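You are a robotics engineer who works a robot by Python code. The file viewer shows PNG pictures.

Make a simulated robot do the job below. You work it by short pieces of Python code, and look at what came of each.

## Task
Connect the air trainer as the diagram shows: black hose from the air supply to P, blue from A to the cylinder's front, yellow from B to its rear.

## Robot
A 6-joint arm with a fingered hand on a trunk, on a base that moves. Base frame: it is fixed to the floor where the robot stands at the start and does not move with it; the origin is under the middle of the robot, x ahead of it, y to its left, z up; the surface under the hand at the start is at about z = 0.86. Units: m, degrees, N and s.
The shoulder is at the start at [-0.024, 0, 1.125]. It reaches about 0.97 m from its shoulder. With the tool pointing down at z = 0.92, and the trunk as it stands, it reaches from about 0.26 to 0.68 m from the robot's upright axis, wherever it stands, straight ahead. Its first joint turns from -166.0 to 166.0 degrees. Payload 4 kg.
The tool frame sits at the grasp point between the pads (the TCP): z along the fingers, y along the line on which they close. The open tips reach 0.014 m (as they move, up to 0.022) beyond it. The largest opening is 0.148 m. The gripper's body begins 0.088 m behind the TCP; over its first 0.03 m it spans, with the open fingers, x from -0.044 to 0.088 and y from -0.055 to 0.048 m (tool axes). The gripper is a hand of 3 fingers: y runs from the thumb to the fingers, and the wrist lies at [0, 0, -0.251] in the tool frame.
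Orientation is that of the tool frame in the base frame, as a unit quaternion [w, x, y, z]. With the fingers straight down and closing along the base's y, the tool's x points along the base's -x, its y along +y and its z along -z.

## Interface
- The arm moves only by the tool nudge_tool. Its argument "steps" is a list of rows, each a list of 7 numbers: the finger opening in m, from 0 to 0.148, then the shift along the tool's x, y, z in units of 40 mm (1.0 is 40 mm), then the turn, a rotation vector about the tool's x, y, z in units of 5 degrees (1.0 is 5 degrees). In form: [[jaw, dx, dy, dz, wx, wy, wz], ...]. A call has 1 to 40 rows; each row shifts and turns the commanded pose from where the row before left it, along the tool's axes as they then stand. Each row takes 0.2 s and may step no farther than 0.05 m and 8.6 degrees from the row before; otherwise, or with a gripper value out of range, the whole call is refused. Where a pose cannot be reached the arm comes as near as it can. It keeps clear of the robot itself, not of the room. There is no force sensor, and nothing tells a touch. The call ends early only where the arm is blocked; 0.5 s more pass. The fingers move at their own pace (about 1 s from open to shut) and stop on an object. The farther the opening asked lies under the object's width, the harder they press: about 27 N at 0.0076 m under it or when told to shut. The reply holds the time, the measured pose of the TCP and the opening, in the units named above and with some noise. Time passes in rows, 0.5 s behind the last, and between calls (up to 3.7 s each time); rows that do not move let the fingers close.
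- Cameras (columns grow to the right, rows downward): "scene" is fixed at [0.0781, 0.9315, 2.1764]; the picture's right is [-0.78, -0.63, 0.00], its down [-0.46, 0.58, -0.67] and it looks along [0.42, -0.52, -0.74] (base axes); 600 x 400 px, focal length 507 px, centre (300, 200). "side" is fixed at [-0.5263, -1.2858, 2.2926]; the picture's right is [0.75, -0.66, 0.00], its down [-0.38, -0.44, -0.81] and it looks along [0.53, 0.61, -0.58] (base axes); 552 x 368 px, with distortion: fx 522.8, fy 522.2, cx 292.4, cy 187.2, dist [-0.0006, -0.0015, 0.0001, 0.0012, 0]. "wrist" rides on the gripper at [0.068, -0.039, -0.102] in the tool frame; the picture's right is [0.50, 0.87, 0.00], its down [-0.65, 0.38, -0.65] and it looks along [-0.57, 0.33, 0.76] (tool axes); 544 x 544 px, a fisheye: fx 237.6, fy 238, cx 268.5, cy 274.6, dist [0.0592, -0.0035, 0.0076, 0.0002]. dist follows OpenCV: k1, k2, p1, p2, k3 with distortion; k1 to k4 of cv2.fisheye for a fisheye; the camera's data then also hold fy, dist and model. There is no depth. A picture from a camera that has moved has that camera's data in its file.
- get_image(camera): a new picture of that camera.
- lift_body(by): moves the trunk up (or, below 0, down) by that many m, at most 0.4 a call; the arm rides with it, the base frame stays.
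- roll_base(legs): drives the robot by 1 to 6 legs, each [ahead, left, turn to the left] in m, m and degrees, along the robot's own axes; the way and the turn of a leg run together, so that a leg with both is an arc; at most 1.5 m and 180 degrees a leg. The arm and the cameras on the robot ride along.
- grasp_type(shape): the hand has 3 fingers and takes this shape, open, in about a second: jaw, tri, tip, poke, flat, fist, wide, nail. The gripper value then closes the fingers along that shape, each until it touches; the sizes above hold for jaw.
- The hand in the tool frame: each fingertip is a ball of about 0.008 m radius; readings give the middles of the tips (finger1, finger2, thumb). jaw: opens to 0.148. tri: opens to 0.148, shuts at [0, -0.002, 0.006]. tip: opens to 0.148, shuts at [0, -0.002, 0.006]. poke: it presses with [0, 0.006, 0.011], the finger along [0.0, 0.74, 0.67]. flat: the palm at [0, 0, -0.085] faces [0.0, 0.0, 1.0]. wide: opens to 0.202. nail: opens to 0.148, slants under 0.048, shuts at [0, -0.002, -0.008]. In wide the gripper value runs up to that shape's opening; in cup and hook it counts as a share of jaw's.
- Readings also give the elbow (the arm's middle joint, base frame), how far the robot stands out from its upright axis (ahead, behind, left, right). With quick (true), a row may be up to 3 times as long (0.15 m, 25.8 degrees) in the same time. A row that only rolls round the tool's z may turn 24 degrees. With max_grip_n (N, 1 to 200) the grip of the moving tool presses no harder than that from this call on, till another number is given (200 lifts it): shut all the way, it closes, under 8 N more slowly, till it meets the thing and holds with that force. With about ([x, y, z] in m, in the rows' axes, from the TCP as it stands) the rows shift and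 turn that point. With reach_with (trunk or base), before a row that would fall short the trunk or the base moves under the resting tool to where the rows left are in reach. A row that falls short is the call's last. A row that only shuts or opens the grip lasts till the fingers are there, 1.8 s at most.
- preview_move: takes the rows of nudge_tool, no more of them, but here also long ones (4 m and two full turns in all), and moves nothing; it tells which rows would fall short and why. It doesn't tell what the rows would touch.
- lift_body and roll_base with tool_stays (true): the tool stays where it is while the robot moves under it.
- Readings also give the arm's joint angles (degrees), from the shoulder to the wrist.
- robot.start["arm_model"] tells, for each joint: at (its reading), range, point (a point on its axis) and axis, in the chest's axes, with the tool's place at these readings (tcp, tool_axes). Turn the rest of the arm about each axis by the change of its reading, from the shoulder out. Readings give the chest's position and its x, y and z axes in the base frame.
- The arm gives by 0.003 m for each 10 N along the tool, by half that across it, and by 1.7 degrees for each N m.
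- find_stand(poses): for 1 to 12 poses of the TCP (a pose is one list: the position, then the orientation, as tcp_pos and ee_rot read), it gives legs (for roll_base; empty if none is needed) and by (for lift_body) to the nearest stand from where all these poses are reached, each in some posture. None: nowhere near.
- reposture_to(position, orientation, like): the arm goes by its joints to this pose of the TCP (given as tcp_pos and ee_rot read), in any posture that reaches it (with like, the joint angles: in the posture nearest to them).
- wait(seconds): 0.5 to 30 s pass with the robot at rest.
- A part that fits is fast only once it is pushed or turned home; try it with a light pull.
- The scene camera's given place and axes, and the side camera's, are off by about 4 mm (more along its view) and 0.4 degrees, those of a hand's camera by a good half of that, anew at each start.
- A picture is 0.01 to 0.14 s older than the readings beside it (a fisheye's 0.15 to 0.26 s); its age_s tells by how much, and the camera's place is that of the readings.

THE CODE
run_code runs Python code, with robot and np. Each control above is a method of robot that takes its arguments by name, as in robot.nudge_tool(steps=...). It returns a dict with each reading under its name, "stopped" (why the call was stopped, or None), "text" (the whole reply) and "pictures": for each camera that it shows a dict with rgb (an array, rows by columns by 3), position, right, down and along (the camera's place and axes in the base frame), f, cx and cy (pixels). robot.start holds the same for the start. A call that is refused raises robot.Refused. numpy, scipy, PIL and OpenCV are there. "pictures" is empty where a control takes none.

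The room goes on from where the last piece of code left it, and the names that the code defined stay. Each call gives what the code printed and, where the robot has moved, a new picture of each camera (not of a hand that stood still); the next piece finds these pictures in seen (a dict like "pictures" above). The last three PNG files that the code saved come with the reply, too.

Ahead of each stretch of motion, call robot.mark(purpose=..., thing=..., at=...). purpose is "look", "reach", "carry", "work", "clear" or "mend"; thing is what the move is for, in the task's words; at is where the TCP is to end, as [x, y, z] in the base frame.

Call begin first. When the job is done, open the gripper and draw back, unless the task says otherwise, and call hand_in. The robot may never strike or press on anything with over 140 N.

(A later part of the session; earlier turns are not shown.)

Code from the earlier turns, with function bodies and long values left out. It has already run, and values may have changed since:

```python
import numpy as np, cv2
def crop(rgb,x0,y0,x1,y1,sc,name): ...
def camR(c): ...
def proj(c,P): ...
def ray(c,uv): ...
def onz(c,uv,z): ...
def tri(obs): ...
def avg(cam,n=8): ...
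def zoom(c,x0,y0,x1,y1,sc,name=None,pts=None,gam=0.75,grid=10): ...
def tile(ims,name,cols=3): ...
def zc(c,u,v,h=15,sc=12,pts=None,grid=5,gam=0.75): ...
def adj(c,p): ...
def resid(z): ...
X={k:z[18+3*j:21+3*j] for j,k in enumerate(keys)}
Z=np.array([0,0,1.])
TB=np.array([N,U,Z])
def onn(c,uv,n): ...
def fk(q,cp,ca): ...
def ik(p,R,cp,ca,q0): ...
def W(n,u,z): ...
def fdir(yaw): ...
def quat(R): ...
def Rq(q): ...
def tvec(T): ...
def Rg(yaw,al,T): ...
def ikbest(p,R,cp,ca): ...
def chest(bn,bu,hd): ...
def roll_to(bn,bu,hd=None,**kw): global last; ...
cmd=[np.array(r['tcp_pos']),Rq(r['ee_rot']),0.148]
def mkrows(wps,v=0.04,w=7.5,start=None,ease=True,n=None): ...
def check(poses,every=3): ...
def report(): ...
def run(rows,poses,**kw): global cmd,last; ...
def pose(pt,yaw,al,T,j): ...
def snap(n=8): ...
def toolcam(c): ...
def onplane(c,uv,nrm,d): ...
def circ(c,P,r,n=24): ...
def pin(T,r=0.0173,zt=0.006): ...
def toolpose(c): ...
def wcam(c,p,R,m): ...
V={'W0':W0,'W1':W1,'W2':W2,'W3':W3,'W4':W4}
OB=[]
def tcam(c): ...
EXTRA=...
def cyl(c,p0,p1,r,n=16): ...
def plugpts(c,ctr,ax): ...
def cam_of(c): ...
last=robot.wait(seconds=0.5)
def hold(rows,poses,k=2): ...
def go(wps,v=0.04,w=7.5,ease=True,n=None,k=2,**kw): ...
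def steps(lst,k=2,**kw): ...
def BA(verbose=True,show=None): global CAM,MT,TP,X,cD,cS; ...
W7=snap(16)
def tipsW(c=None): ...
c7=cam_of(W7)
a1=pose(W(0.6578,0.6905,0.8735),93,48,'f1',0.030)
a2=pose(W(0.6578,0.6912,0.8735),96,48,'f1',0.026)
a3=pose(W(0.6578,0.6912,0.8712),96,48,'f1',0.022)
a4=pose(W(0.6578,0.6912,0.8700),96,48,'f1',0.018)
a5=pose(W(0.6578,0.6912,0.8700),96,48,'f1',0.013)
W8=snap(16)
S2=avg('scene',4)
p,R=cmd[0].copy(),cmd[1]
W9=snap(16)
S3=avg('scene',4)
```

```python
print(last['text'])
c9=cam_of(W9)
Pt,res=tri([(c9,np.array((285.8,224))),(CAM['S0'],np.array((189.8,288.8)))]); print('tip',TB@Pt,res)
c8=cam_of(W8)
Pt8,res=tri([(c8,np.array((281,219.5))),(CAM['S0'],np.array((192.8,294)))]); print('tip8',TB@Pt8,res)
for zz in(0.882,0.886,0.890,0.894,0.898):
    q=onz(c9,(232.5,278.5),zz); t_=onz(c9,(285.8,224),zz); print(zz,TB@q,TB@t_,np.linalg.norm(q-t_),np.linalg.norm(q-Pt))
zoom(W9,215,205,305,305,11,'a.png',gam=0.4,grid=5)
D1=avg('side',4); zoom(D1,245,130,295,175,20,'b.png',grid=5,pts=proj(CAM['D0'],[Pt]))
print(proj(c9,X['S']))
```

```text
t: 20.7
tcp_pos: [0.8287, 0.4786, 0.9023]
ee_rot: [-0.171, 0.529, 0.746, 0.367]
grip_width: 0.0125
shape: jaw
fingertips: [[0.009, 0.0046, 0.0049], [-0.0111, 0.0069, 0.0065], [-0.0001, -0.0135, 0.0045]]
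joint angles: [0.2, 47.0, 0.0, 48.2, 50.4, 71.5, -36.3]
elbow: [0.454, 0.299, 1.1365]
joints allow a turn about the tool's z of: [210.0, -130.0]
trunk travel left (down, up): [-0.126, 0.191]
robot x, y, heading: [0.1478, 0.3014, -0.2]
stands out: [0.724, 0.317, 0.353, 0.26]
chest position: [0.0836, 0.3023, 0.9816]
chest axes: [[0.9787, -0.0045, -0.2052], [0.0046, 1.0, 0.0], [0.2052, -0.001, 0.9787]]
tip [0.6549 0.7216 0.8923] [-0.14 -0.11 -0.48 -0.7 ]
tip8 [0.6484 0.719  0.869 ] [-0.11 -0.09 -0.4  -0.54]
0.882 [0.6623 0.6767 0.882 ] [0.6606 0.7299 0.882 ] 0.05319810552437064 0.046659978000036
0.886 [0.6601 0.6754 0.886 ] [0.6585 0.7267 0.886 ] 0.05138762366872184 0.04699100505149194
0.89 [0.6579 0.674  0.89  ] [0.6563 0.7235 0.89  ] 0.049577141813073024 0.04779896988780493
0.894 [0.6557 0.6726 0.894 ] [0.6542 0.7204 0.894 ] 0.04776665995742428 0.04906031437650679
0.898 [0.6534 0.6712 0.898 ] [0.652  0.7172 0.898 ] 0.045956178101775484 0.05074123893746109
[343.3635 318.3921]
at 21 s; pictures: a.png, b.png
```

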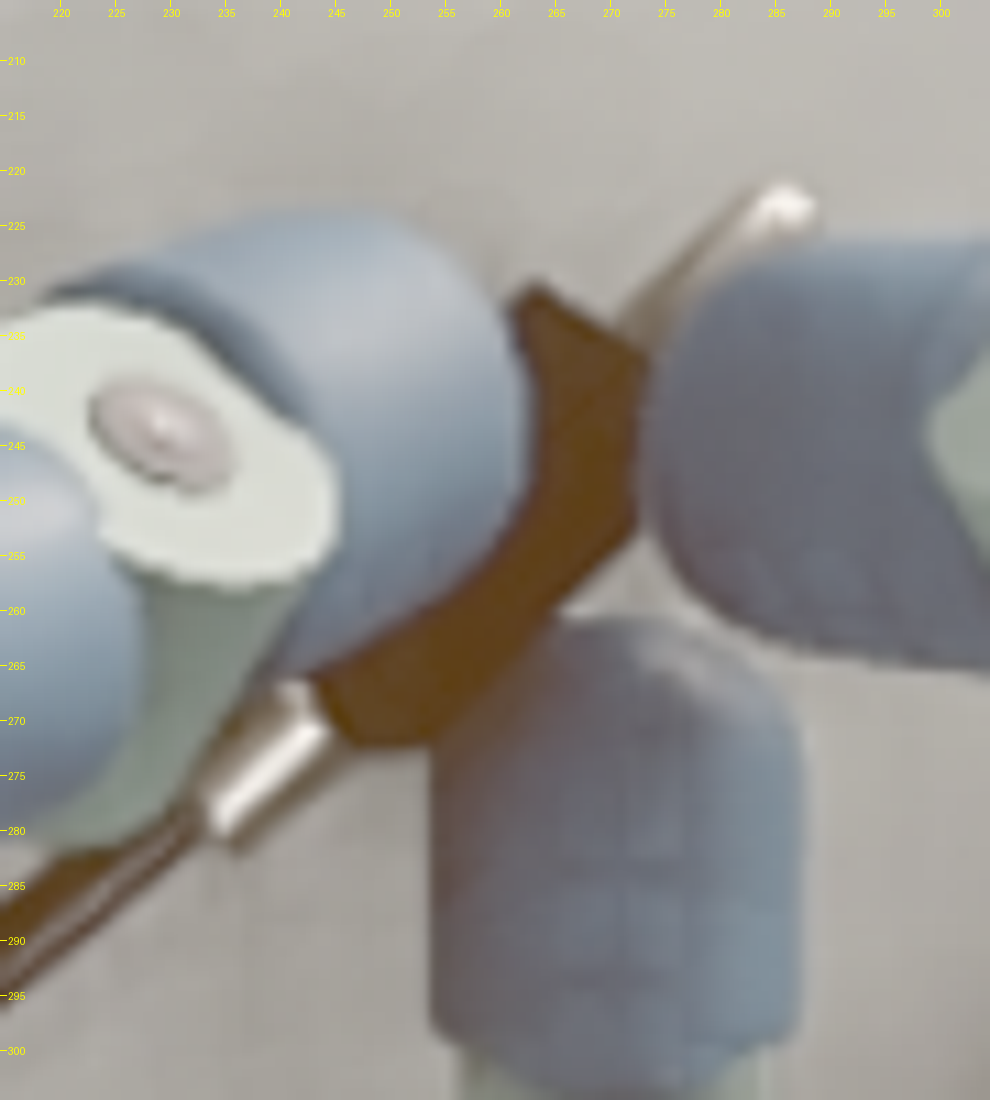

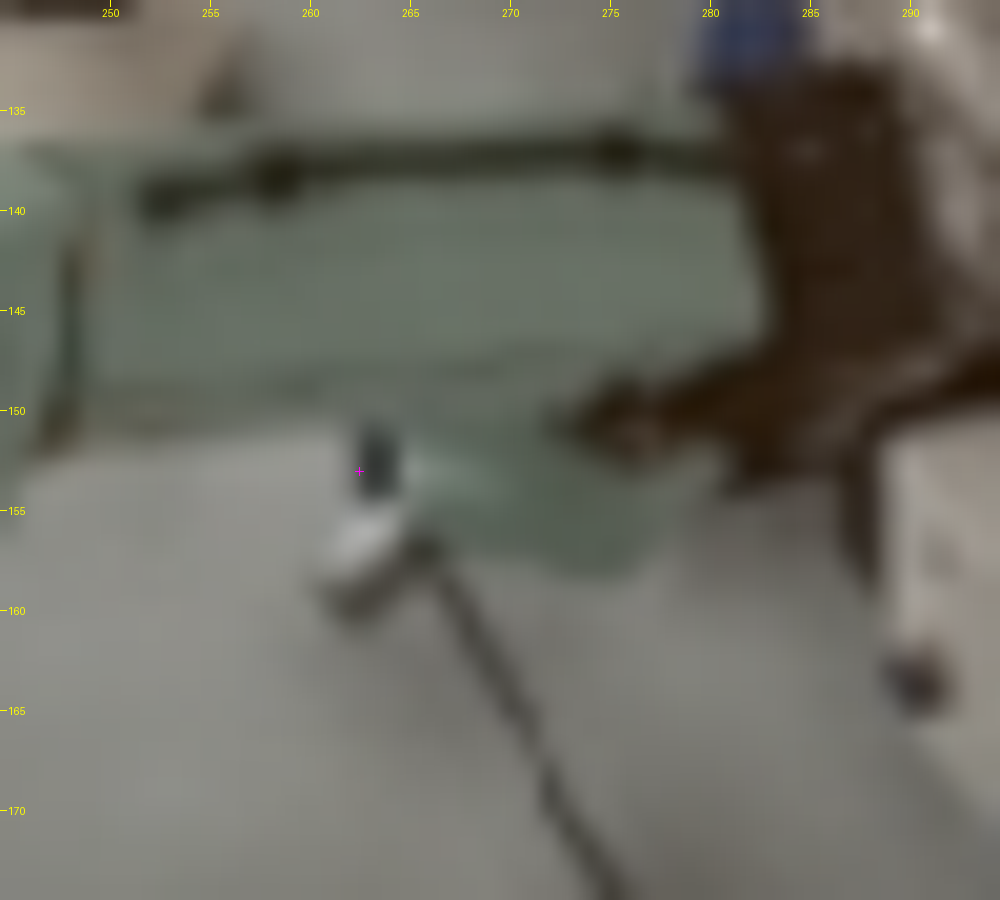

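```python
p,R=cmd[0].copy(),cmd[1]
robot.mark(purpose='carry',thing='black hose',at=p.tolist())
steps([(p,R,0.009)],k=3)
W10=snap(16); print(tipsW(W10)); S4=avg('scene',4)
tile([zoom(c,215,205,305,315,7,gam=0.5) for c in(W9,W10)],'a.png',cols=2)
tile([zoom(c,180,260,225,305,14,grid=5) for c in(S3,S4)],'b.png',cols=2)
```

```text
t 21.6 stopped None tcp(nuz) [0.6599 0.6931 0.9023] err(nuz)mm [ 2.2  0.6 -3.1] rot err [-0.26  0.21 -0.18]
 grip 0.0088 tips [[0.0051, 0.0029, 0.0036], [-0.0104, 0.0064, 0.0058], [-0.0002, -0.0124, 0.0053]] r [ 5.9 12.2 12.4] q [0.2, 47.0, 0.0, 48.2, 50.4, 71.5, -36.3]
[[0.6586 0.6992 0.9044]
 [0.6699 0.6941 0.8942]
 [0.6488 0.6912 0.8942]]
at 22 s; pictures: scene, wrist, side, a.png, b.png
```

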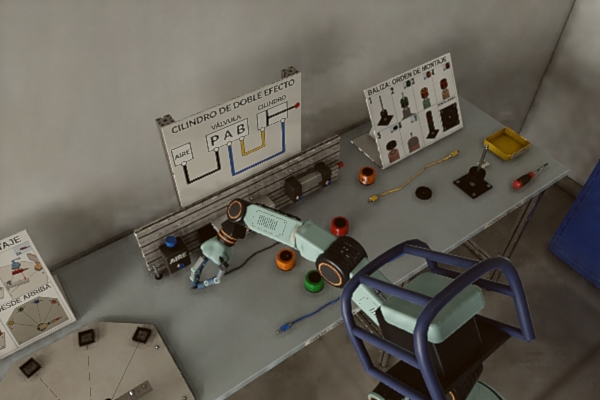

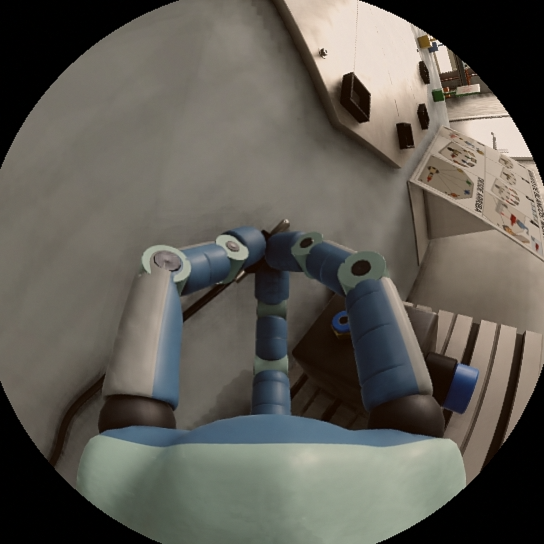

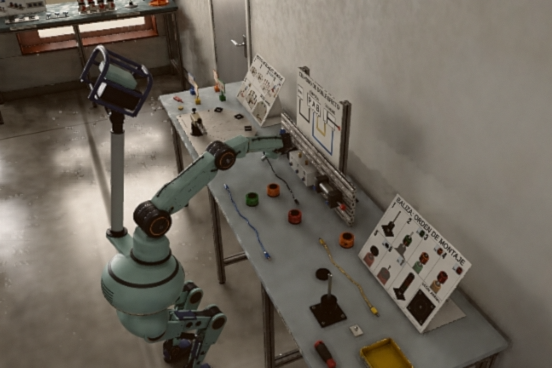

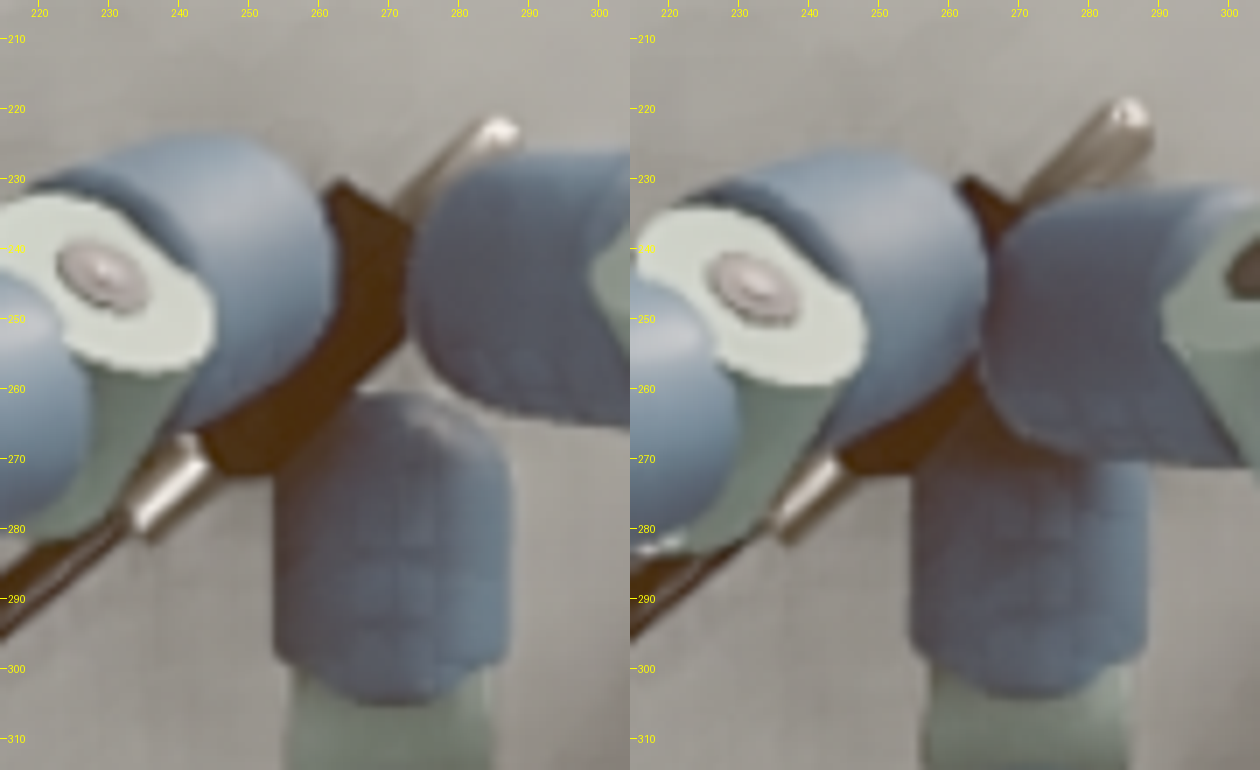

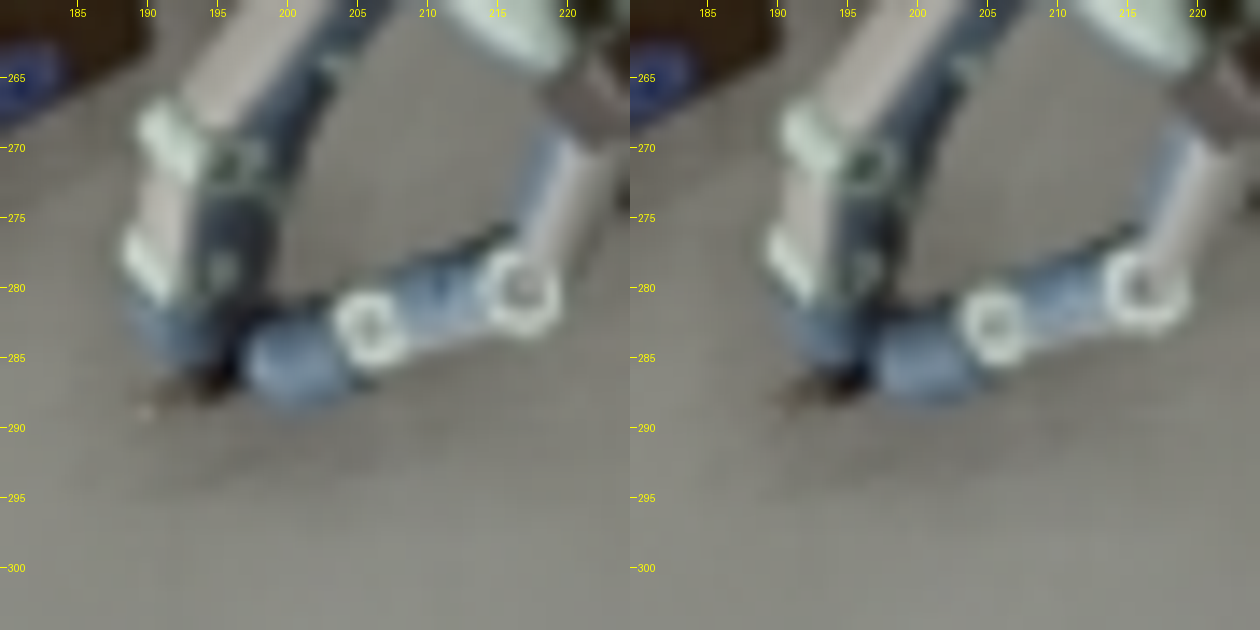

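```python
J=0.009
wp=[pose(W(0.660,0.697,0.915),65,46,'f1',J),pose(W(0.668,0.7105,0.925),0,44,'f1',J)]
rows,poses=mkrows(wp,v=0.012,w=5.5); print(len(rows)); check(poses,4)
print(robot.preview_move(steps=rows)['text'])
robot.mark(purpose='carry',thing='black hose',at=wp[-1][0].tolist())
run(*hold(rows,poses,3))
W11=snap(24); print(tipsW(W11))
zoom(W11,205,165,345,305,7,'a.png',gam=0.5)
```

```text
22
0 [0.6578 0.6927 0.9063] [  0.  46.   0.  50.  51.  70. -37.] 0.0
4 [0.6591 0.6957 0.9179] [ -2.  36.   0.  66.  53.  54. -31.] 0.0
8 [0.6615 0.6997 0.927 ] [ -7.  28.   0.  79.  51.  32. -14.] 0.0
12 [0.6642 0.7037 0.9317] [-13.  25.   0.  84.  16.  15.  37.] 0.0
16 [0.6674 0.7076 0.9346] [-21.  27.   0.  81. -45.  24. 114.] 0.0
20 [0.6699 0.7103 0.9353] [-25.  31.   0.  73. -52.  39. 132.] 0.0
21 [0.6701 0.7105 0.9353] [-25.  32.   0.  72. -52.  40. 133.] 0.0
every row is in reach
fingertips at the last pose, as now bent (base frame): [[0.851, 0.49, 0.935], [0.841, 0.482, 0.926], [0.847, 0.503, 0.925]]
t 26.7 stopped None tcp(nuz) [0.6715 0.7095 0.9333] err(nuz)mm [ 1.5 -1.  -2. ] rot err [ 0.1   0.34 -0.08]
 grip 0.0081 tips [[0.0096, 0.0059, 0.0059], [-0.011, 0.0061, 0.0061], [0.0004, -0.0125, 0.0058]] r [11.3 12.6 12.5] q [-24.8, 32.4, 0.0, 71.3, -51.7, 40.6, 132.4]
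[[0.6832 0.7091 0.9364]
 [0.6705 0.6986 0.924 ]
 [0.6708 0.7205 0.9247]]
at 27 s; pictures: scene, wrist, side, a.png
```

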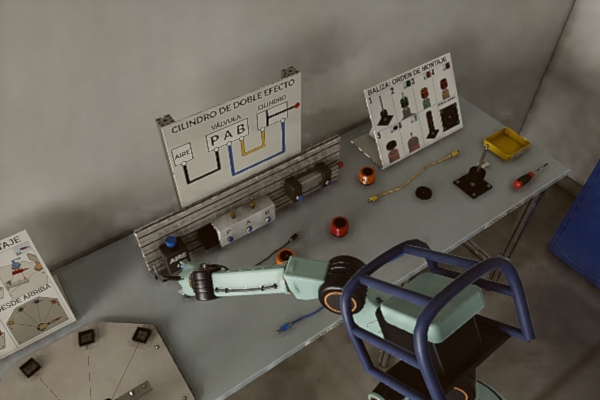

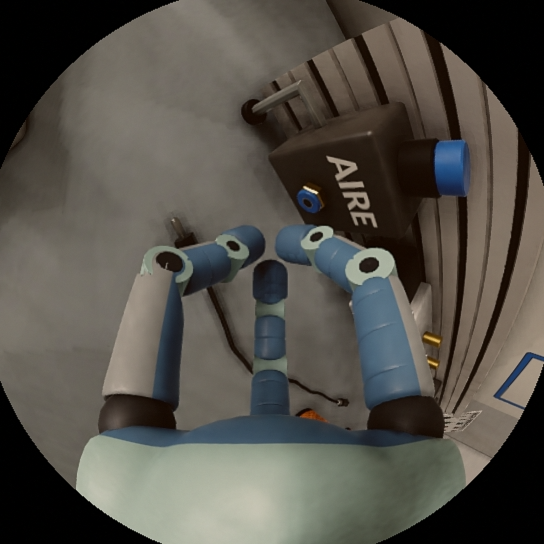

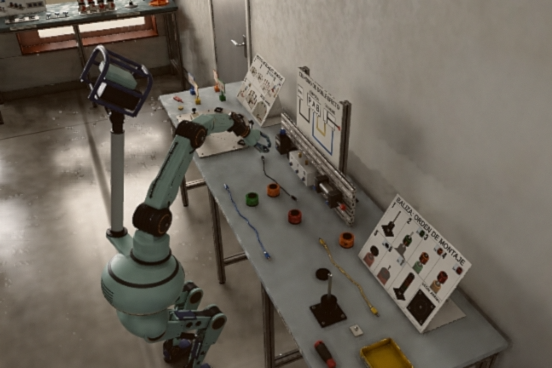

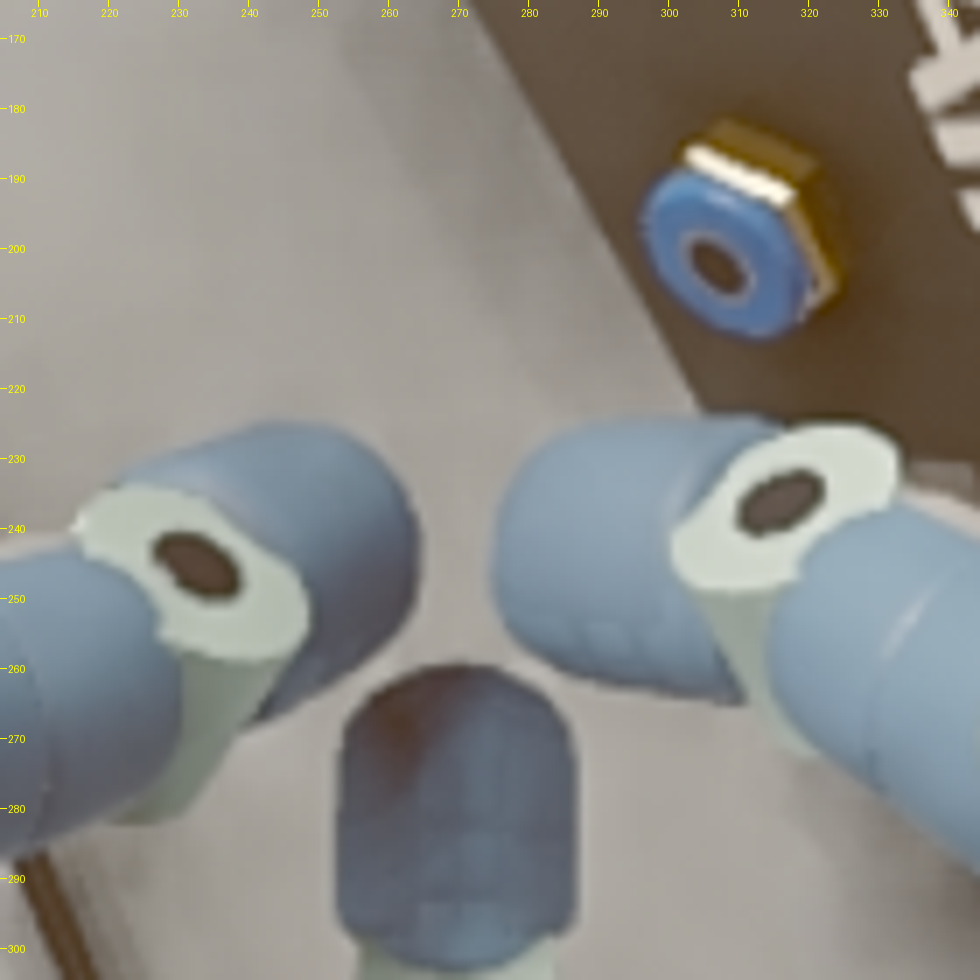

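```python
V['W11']=W11; OB.append(('W11','S',(307,202.8),0.3))
BA(show=['S','P','kL'])
c11=CAM['W11']
zoom(W11,150,200,230,300,10,'a.png',gam=0.5,grid=5)
zoom(W11,180,280,380,430,6,'b.png',gam=0.6)
for uv in[(174,219),(186,239),(209,289),(232,347),(253,372),(290,380),(320,395),(343,402)]: print(uv,TB@onz(c11,uv,0.866))
```

```text
mount [-1.2678 -0.1943  0.0845  2.7725  0.5079 -2.9359] sd [0.8537 0.5695 1.0245 1.9185 2.2282 2.0143] rms 0.45031076574397644
W4 [ 0.3 -1.3  0.6  1.2  0.2 -1.5]
W5 [ 0.2 -0.1  0.1  0.  -0.  -0. ]
W11 [-0.   0.1 -0.1  0.   0.   0. ]
P [0.7236 0.5407 0.9194] [1.3 1.  1.2]
S [0.7222 0.7099 0.9206] [0.9 0.9 0.9]
kL [0.6564 0.6953 0.8674] [1.1 1.  0.7]
(174, 219) [0.6595 0.7478 0.866 ]
(186, 239) [0.6566 0.7313 0.866 ]
(209, 289) [0.6434 0.6899 0.866 ]
(232, 347) [0.62   0.6332 0.866 ]
(253, 372) [0.6129 0.5898 0.866 ]
(290, 380) [0.6303 0.5282 0.866 ]
(320, 395) [0.6399 0.4388 0.866 ]
(343, 402) [0.6564 0.3446 0.866 ]
at 27 s; pictures: a.png, b.png
```

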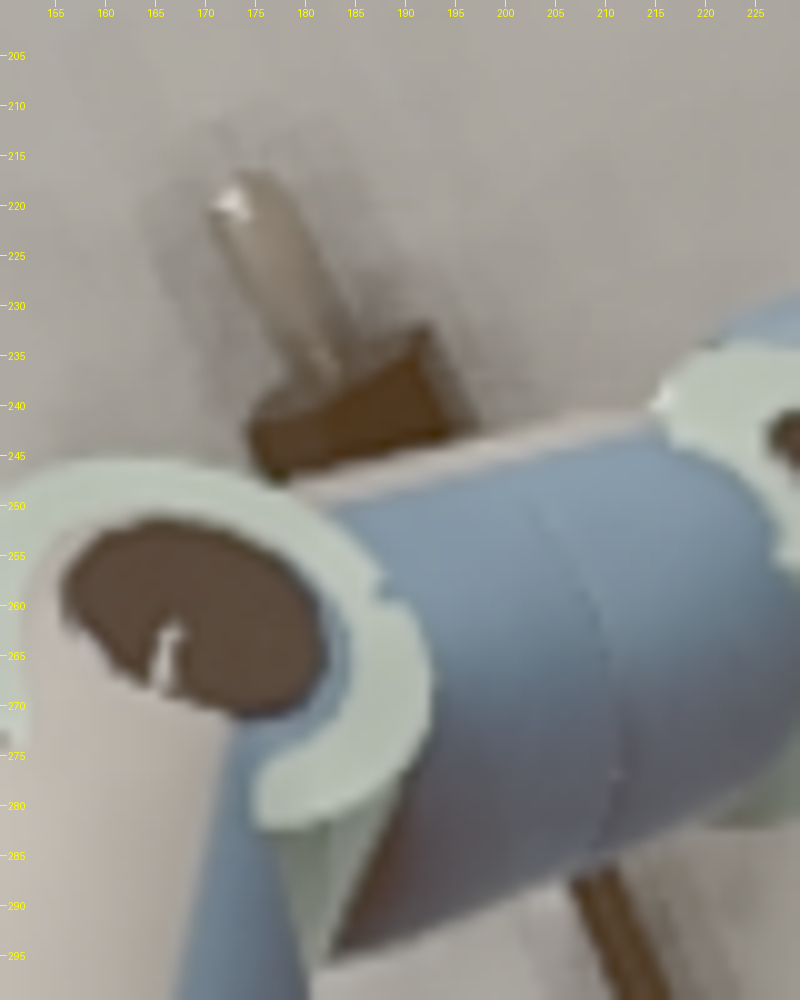

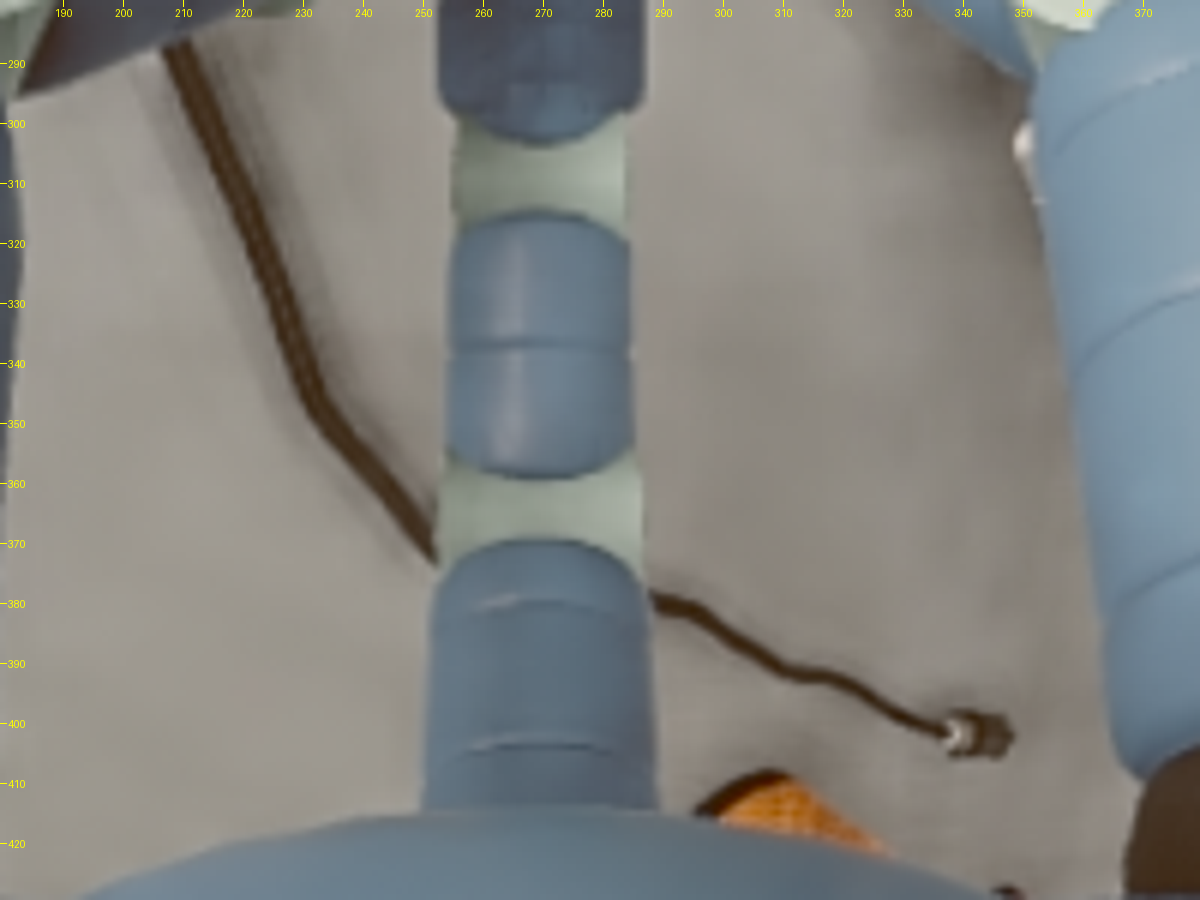

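```python
wp=[pose(W(0.645,0.705,0.95),30,36,'f1',0.03),pose(W(0.632,0.695,0.965),76,32,'f1',0.06)]
rows,poses=mkrows(wp,v=0.02,w=7); print(len(rows)); check(poses,4)
robot.mark(purpose='mend',thing='black hose',at=wp[-1][0].tolist())
run(rows,poses)
last=robot.grasp_type(shape='nail'); print(last['text']); cmd[2]=0.148
wp=[pose(W(0.642,0.702,0.925),76,32,'f1',0.030)]
robot.mark(purpose='mend',thing='black hose',at=wp[-1][0].tolist())
p0=cmd[0].copy()
steps([(p0+(wp[0][0]-p0)*a,wp[0][1],0.030) for a in(0.03,0.1,0.22,0.4,0.6,0.8,0.93,1)],k=3)
W12=snap(16); print(tipsW(W12))
zoom(W12,160,160,380,380,5,'a.png',gam=0.6)
```

```text
14
0 [0.6685 0.7103 0.937 ] [-25.  31.   0.  73. -51.  39. 130.] 0.0
4 [0.6511 0.7075 0.9567] [-19.  25.   0.  76. -19.  31.  82.] 0.0
8 [0.6391 0.7036 0.9691] [-12.  25.   0.  72.  16.  40.  27.] 0.0
12 [0.6332 0.6994 0.9746] [-8. 31.  0. 61. 27. 58. -1.] 0.0
13 [0.633  0.699  0.9747] [-8. 31.  0. 59. 27. 60. -3.] 0.0
t 29.9 stopped None tcp(nuz) [0.6338 0.6991 0.9735] err(nuz)mm [ 0.8  0.1 -1.2] rot err [-0.06 -0.21 -0.25]
 grip 0.0594 tips [[0.0337, 0.0193, 0.0064], [-0.0313, 0.0183, 0.0066], [0.0, -0.0379, 0.0057]] r [38.8 36.3 37.9] q [-8.0, 31.4, 0.0, 59.3, 26.8, 59.6, -2.4]
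t: 30.8
tcp_pos: [0.8053, 0.4917, 0.9736]
ee_rot: [-0.068, 0.683, 0.676, 0.268]
grip_width: 0.1403
shape: nail
fingertips: [[0.0705, 0.04, 0.0055], [-0.0701, 0.0409, 0.006], [-0.0001, -0.0813, 0.0063]]
joint angles: [-8.0, 31.4, 0.0, 59.4, 26.9, 59.5, -2.3]
elbow: [0.3958, 0.3322, 1.2226]
trunk travel left (down, up): [-0.126, 0.191]
robot x, y, heading: [0.1478, 0.3014, -0.2]
stands out: [0.714, 0.317, 0.353, 0.26]
chest position: [0.0836, 0.3023, 0.9816]
chest axes: [[0.9787, -0.0045, -0.2052], [0.0046, 1.0, 0.0], [0.2052, -0.001, 0.9787]]
t 33.5 stopped None tcp(nuz) [0.6451 0.7057 0.9343] err(nuz)mm [ 2.1 -0.4 -0.4] rot err [ 0.04 -0.27 -0.26]
 grip 0.0296 tips [[0.0185, 0.011, -0.0075], [-0.019, 0.0104, -0.0079], [-0.0002, -0.0239, -0.0076]] r [21.5 21.7 23.9] q [-8.1, 35.1, 0.0, 59.3, 27.9, 56.3, -4.2]
[[0.648  0.72   0.9511]
 [0.6589 0.6883 0.9341]
 [0.6209 0.6974 0.9332]]
at 33 s; pictures: scene, wrist, side, a.png
```

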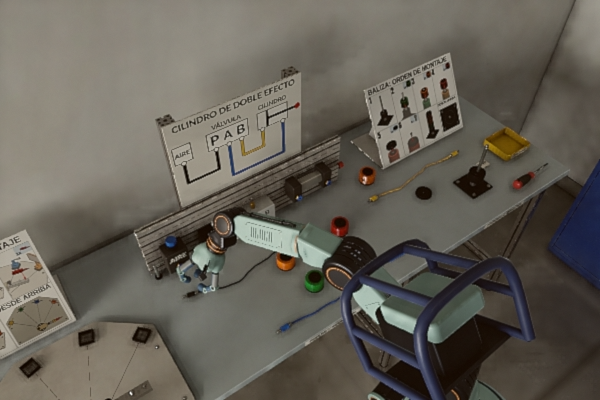

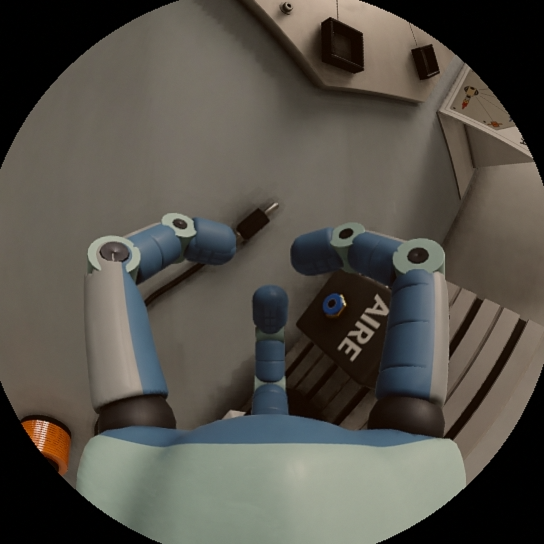

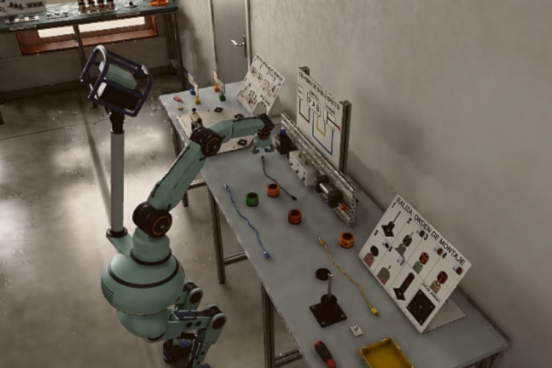

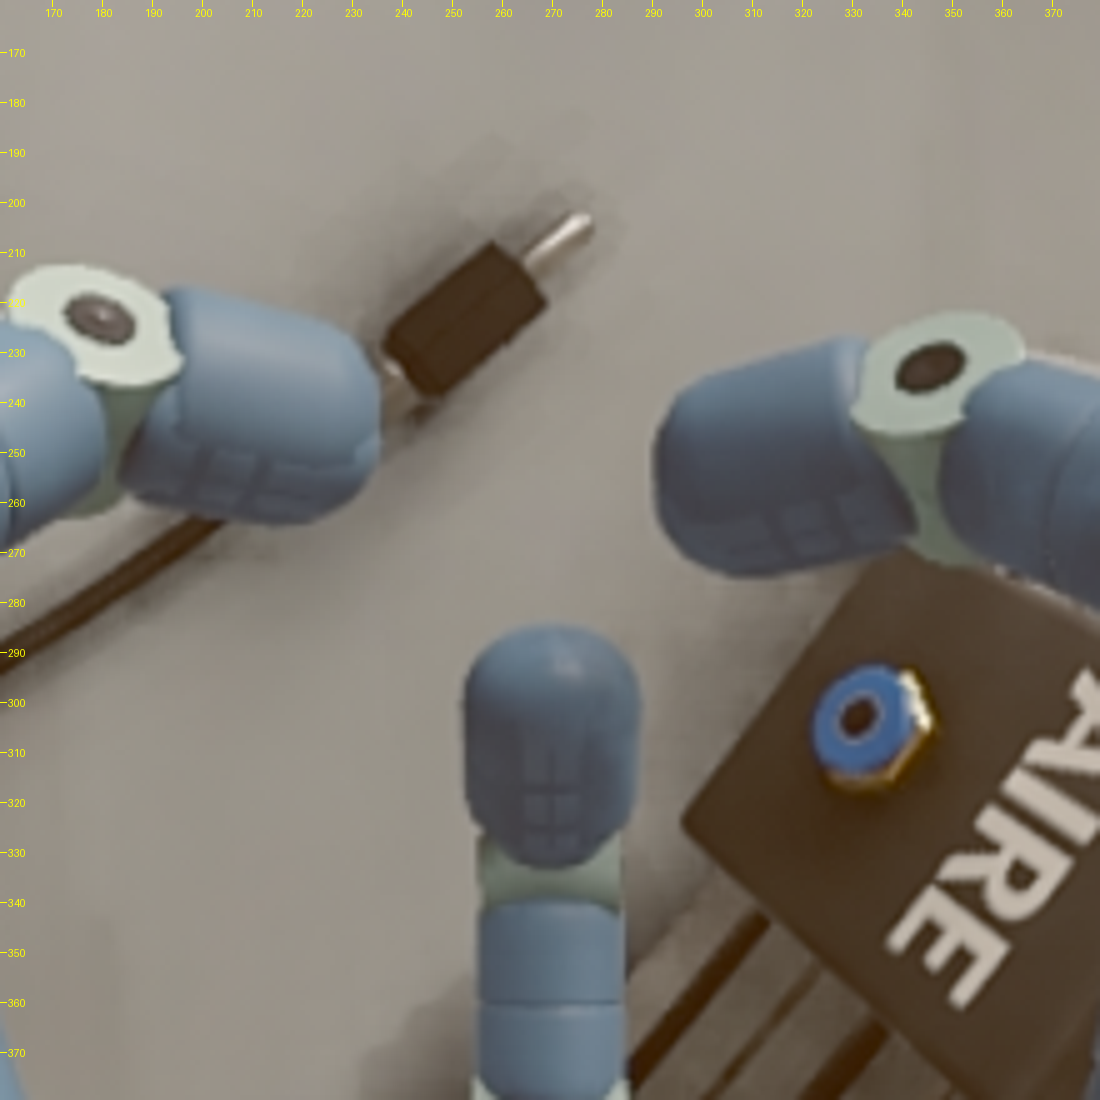

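```python
V['W12']=W12; OB.append(('W12','S',(331,303),0.3))
BA(show=['S','P','kL'])
t12=tcam(W12); tt,ss=tvec('f1')
for nm,uv in(('PIP',(417,255)),('DIP',(345.5,233))):
    p=onplane(t12,uv,ss,-0.0095); print('f1',nm,p@tt,p[2])
for nm,uv in(('PIP',(113,251)),('DIP',(179.5,223))): print('th',nm,onplane(t12,uv,np.array([1,0,0]),0.0095))
t11=tcam(W11)
for nm,uv in(('PIP',(369.5,265)),('DIP',(316,236.5))):
    p=onplane(t11,uv,ss,-0.0095); print('jaw r12 f1',nm,p@tt,p[2])
for nm,uv in(('PIP',(168.5,261)),('DIP',(232.5,245.5))): print('jaw r12 th',nm,onplane(t11,uv,np.array([1,0,0]),0.0095))
c12=CAM['W12']
for nm,uv in dict(tip=(276,204.5),fL=(258,207.7),fR=(269,220),rL=(236,226.5),rR=(247.5,238.5)).items(): print(nm,TB@onz(c12,uv,.8675))
print('tri tip',TB@tri([(c12,np.array((276,204.5))),(CAM['W11'],np.array((174,219.5)))])[0])
S5=avg('scene',4); zoom(S5,175,245,240,310,14,'b.png',grid=5)
pts=np.vstack([circ(t12,np.array(f),0.008) for f in last['fingertips']])
zoom(W12,160,200,380,350,6,'a.png',gam=0.6,pts=pts)
```

```text
mount [-1.0244 -0.3318  0.3376  2.573   0.0959 -2.9262] sd [0.802  0.5392 0.9819 1.9017 2.1664 1.986 ] rms 0.44705131218174704
W5 [ 0.3 -0.1  0.2  0.  -0.  -0.1]
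W11 [ 0.1  0.1 -0.   0.   0.   0. ]
W12 [-0.2  0.  -0.3  0.   0.1 -0. ]
P [0.7237 0.5409 0.9194] [1.3 1.  1.2]
S [0.7224 0.7102 0.9208] [0.8 0.7 0.9]
kL [0.6564 0.6956 0.8674] [1.  1.  0.7]
f1 PIP 0.06031371896234488 -0.045436609660950596
f1 DIP 0.0417410618695633 -0.01790931247172263
th PIP [ 0.0095 -0.0639 -0.0462]
th DIP [ 0.0095 -0.0494 -0.0163]
jaw r12 f1 PIP 0.04450484842975316 -0.04105468042578129
jaw r12 f1 DIP 0.02923481650243428 -0.011125167904341038
jaw r12 th PIP [ 0.0095 -0.0459 -0.0401]
jaw r12 th DIP [ 0.0095 -0.0246 -0.0153]
tip [0.6598 0.7486 0.8675]
fL [0.6488 0.7366 0.8675]
fR [0.6633 0.7351 0.8675]
rL [0.6434 0.7141 0.8675]
rR [0.6576 0.7122 0.8675]
tri tip [0.6591 0.7482 0.8689]
at 33 s; pictures: b.png, a.png
```

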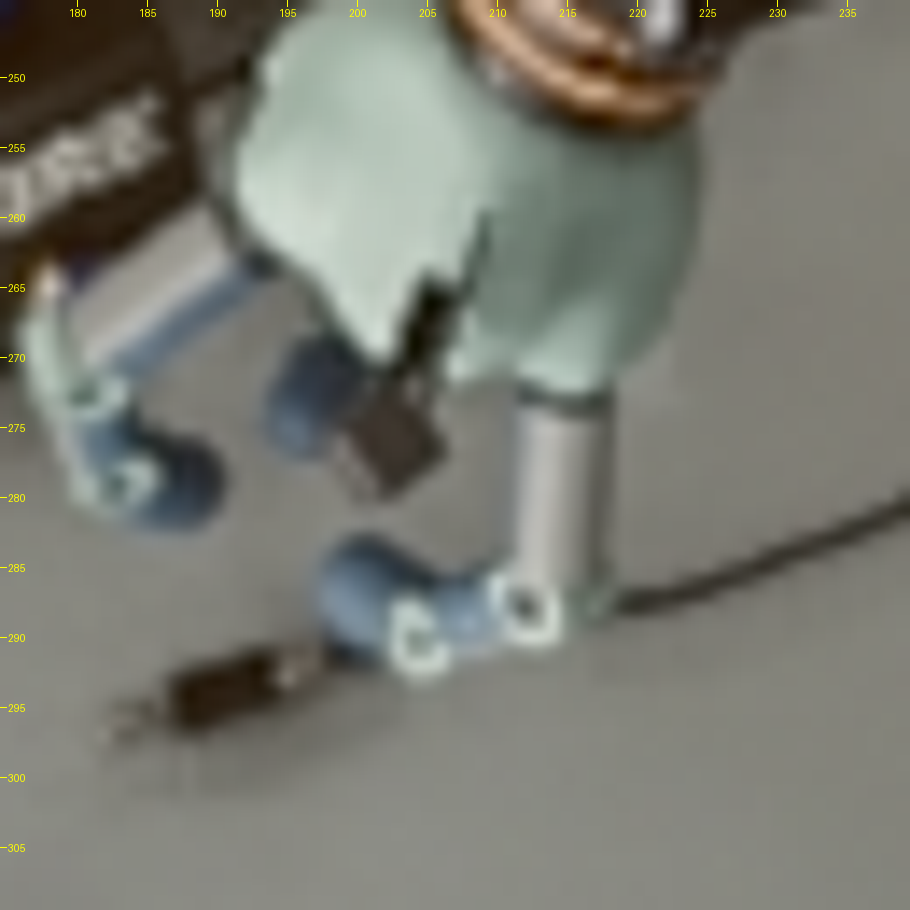

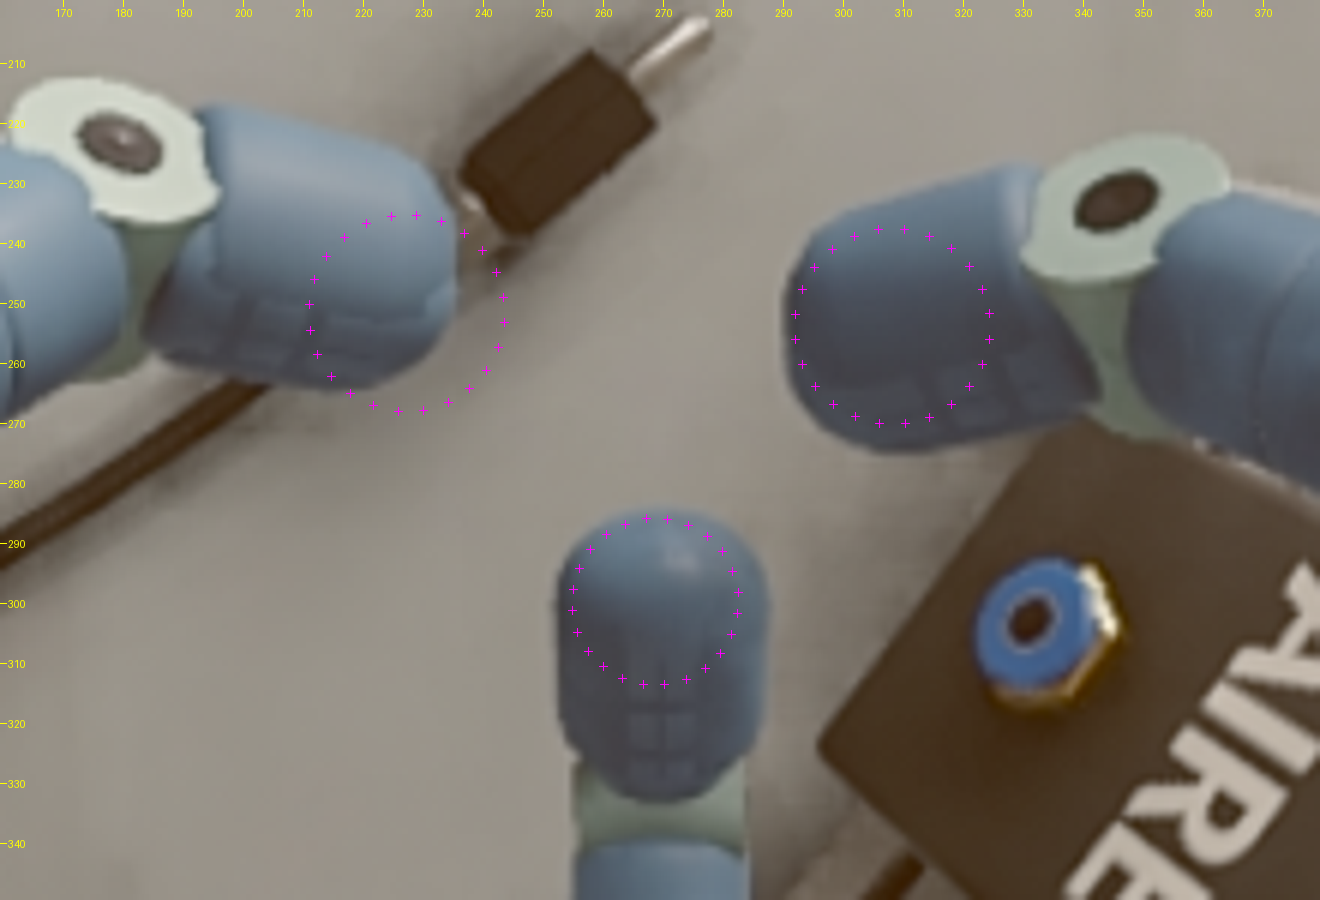

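```python
ZT=-0.0077
def pin(T,r=0.0173,zt=None): return -0.5*r*tvec(T)[0]+np.array([0,0,ZT if zt is None else zt])
def err(c): 
    p,R=toolpose(c); return p-cmd[0]
e=err(W12); print(TB@e)
g=W(0.6521,0.7196,0.8695)-e
wp=[pose(g+0.015*Z,76,32,'f1',0.030),pose(g,76,32,'f1',0.030)]
robot.mark(purpose='mend',thing='black hose',at=wp[-1][0].tolist())
go(wp,v=0.012,k=3)
W13=snap(16); print(tipsW(W13),TB@err(W13))
pts=np.vstack([circ(tcam(W13),np.array(f),0.008) for f in last['fingertips']])
zoom(W13,190,195,350,335,7,'a.png',gam=0.5,pts=pts)
```

```text
[ 0.0013  0.0001 -0.0014]
t 35.7 stopped None tcp(nuz) [0.6543 0.7315 0.8671] err(nuz)mm [ 0.8  1.  -1.8] rot err [-0.15 -0.16 -0.25]
 grip 0.0297 tips [[0.0185, 0.011, -0.0075], [-0.0208, 0.0122, -0.0078], [0.0006, -0.0221, -0.0073]] r [21.5 24.1 22.1] q [-9.5, 42.0, 0.0, 56.8, 28.7, 51.7, -5.2]
[[0.6584 0.7448 0.8853]
 [0.6715 0.712  0.868 ]
 [0.6327 0.7233 0.8682]] [ 0.0011  0.0004 -0.0014]
at 36 s; pictures: scene, wrist, side, a.png
```

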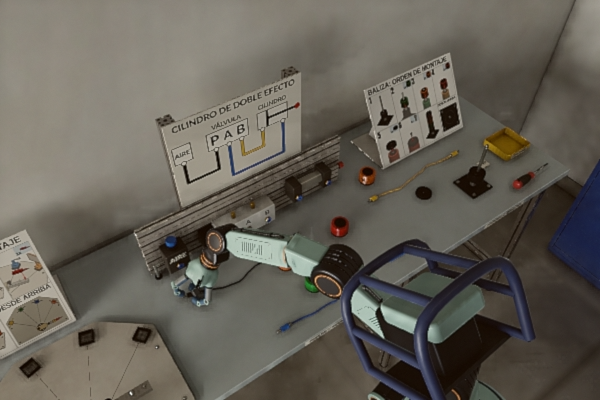

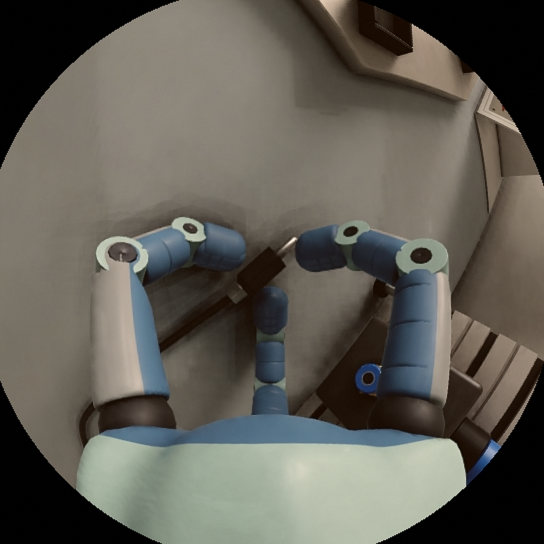

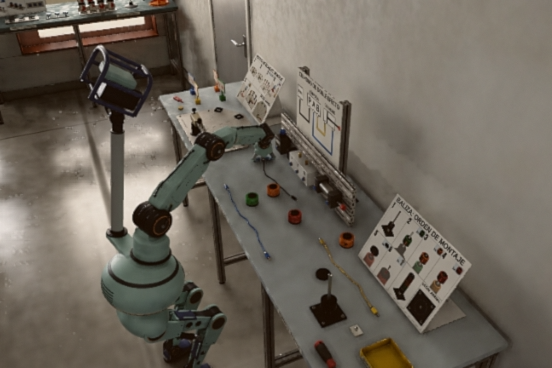

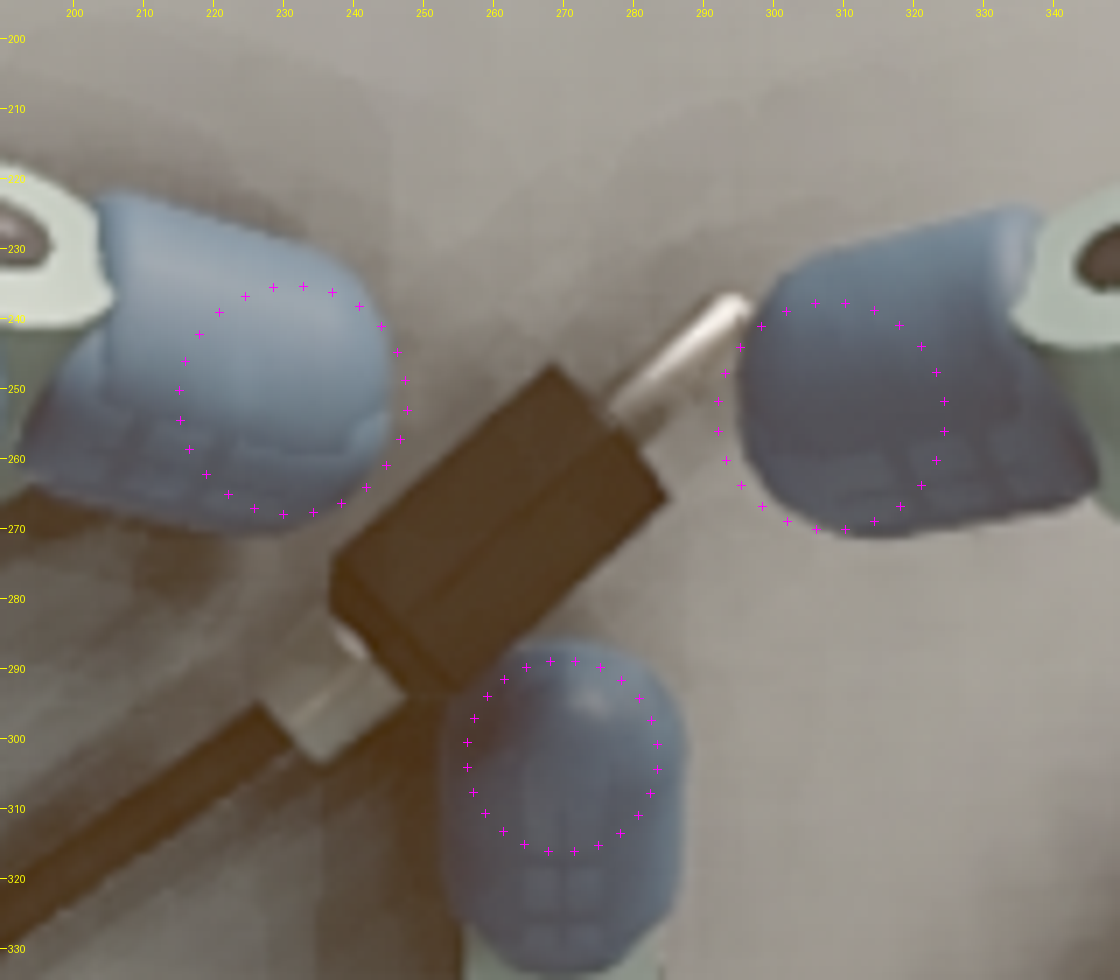

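```python
p,R=cmd[0].copy(),cmd[1]
robot.mark(purpose='mend',thing='black hose',at=(p-0.003*Z).tolist())
steps([(p-0.0015*Z,R,0.024),(p-0.003*Z,R,0.024)],k=2)
W14=snap(16); print(tipsW(W14),TB@err(W14))
c=cam_of(W14)
zoom(W14,190,195,350,335,7,'a.png',gam=0.5)
```

```text
t 37.0 stopped None tcp(nuz) [0.6539 0.7306 0.868 ] err(nuz)mm [0.4 0.  2.1] rot err [-0.22 -0.03 -0.13]
 grip 0.0236 tips [[0.0186, 0.0099, -0.0078], [-0.0175, 0.0102, -0.0085], [0.0004, -0.0208, -0.0084]] r [21.1 20.3 20.8] q [-9.5, 42.2, 0.0, 56.7, 28.6, 51.7, -5.1]
[[0.6566 0.7438 0.8852]
 [0.6678 0.7133 0.8694]
 [0.6331 0.7221 0.8693]] [ 0.0004 -0.0003  0.0015]
at 37 s; pictures: scene, wrist, side, a.png
```

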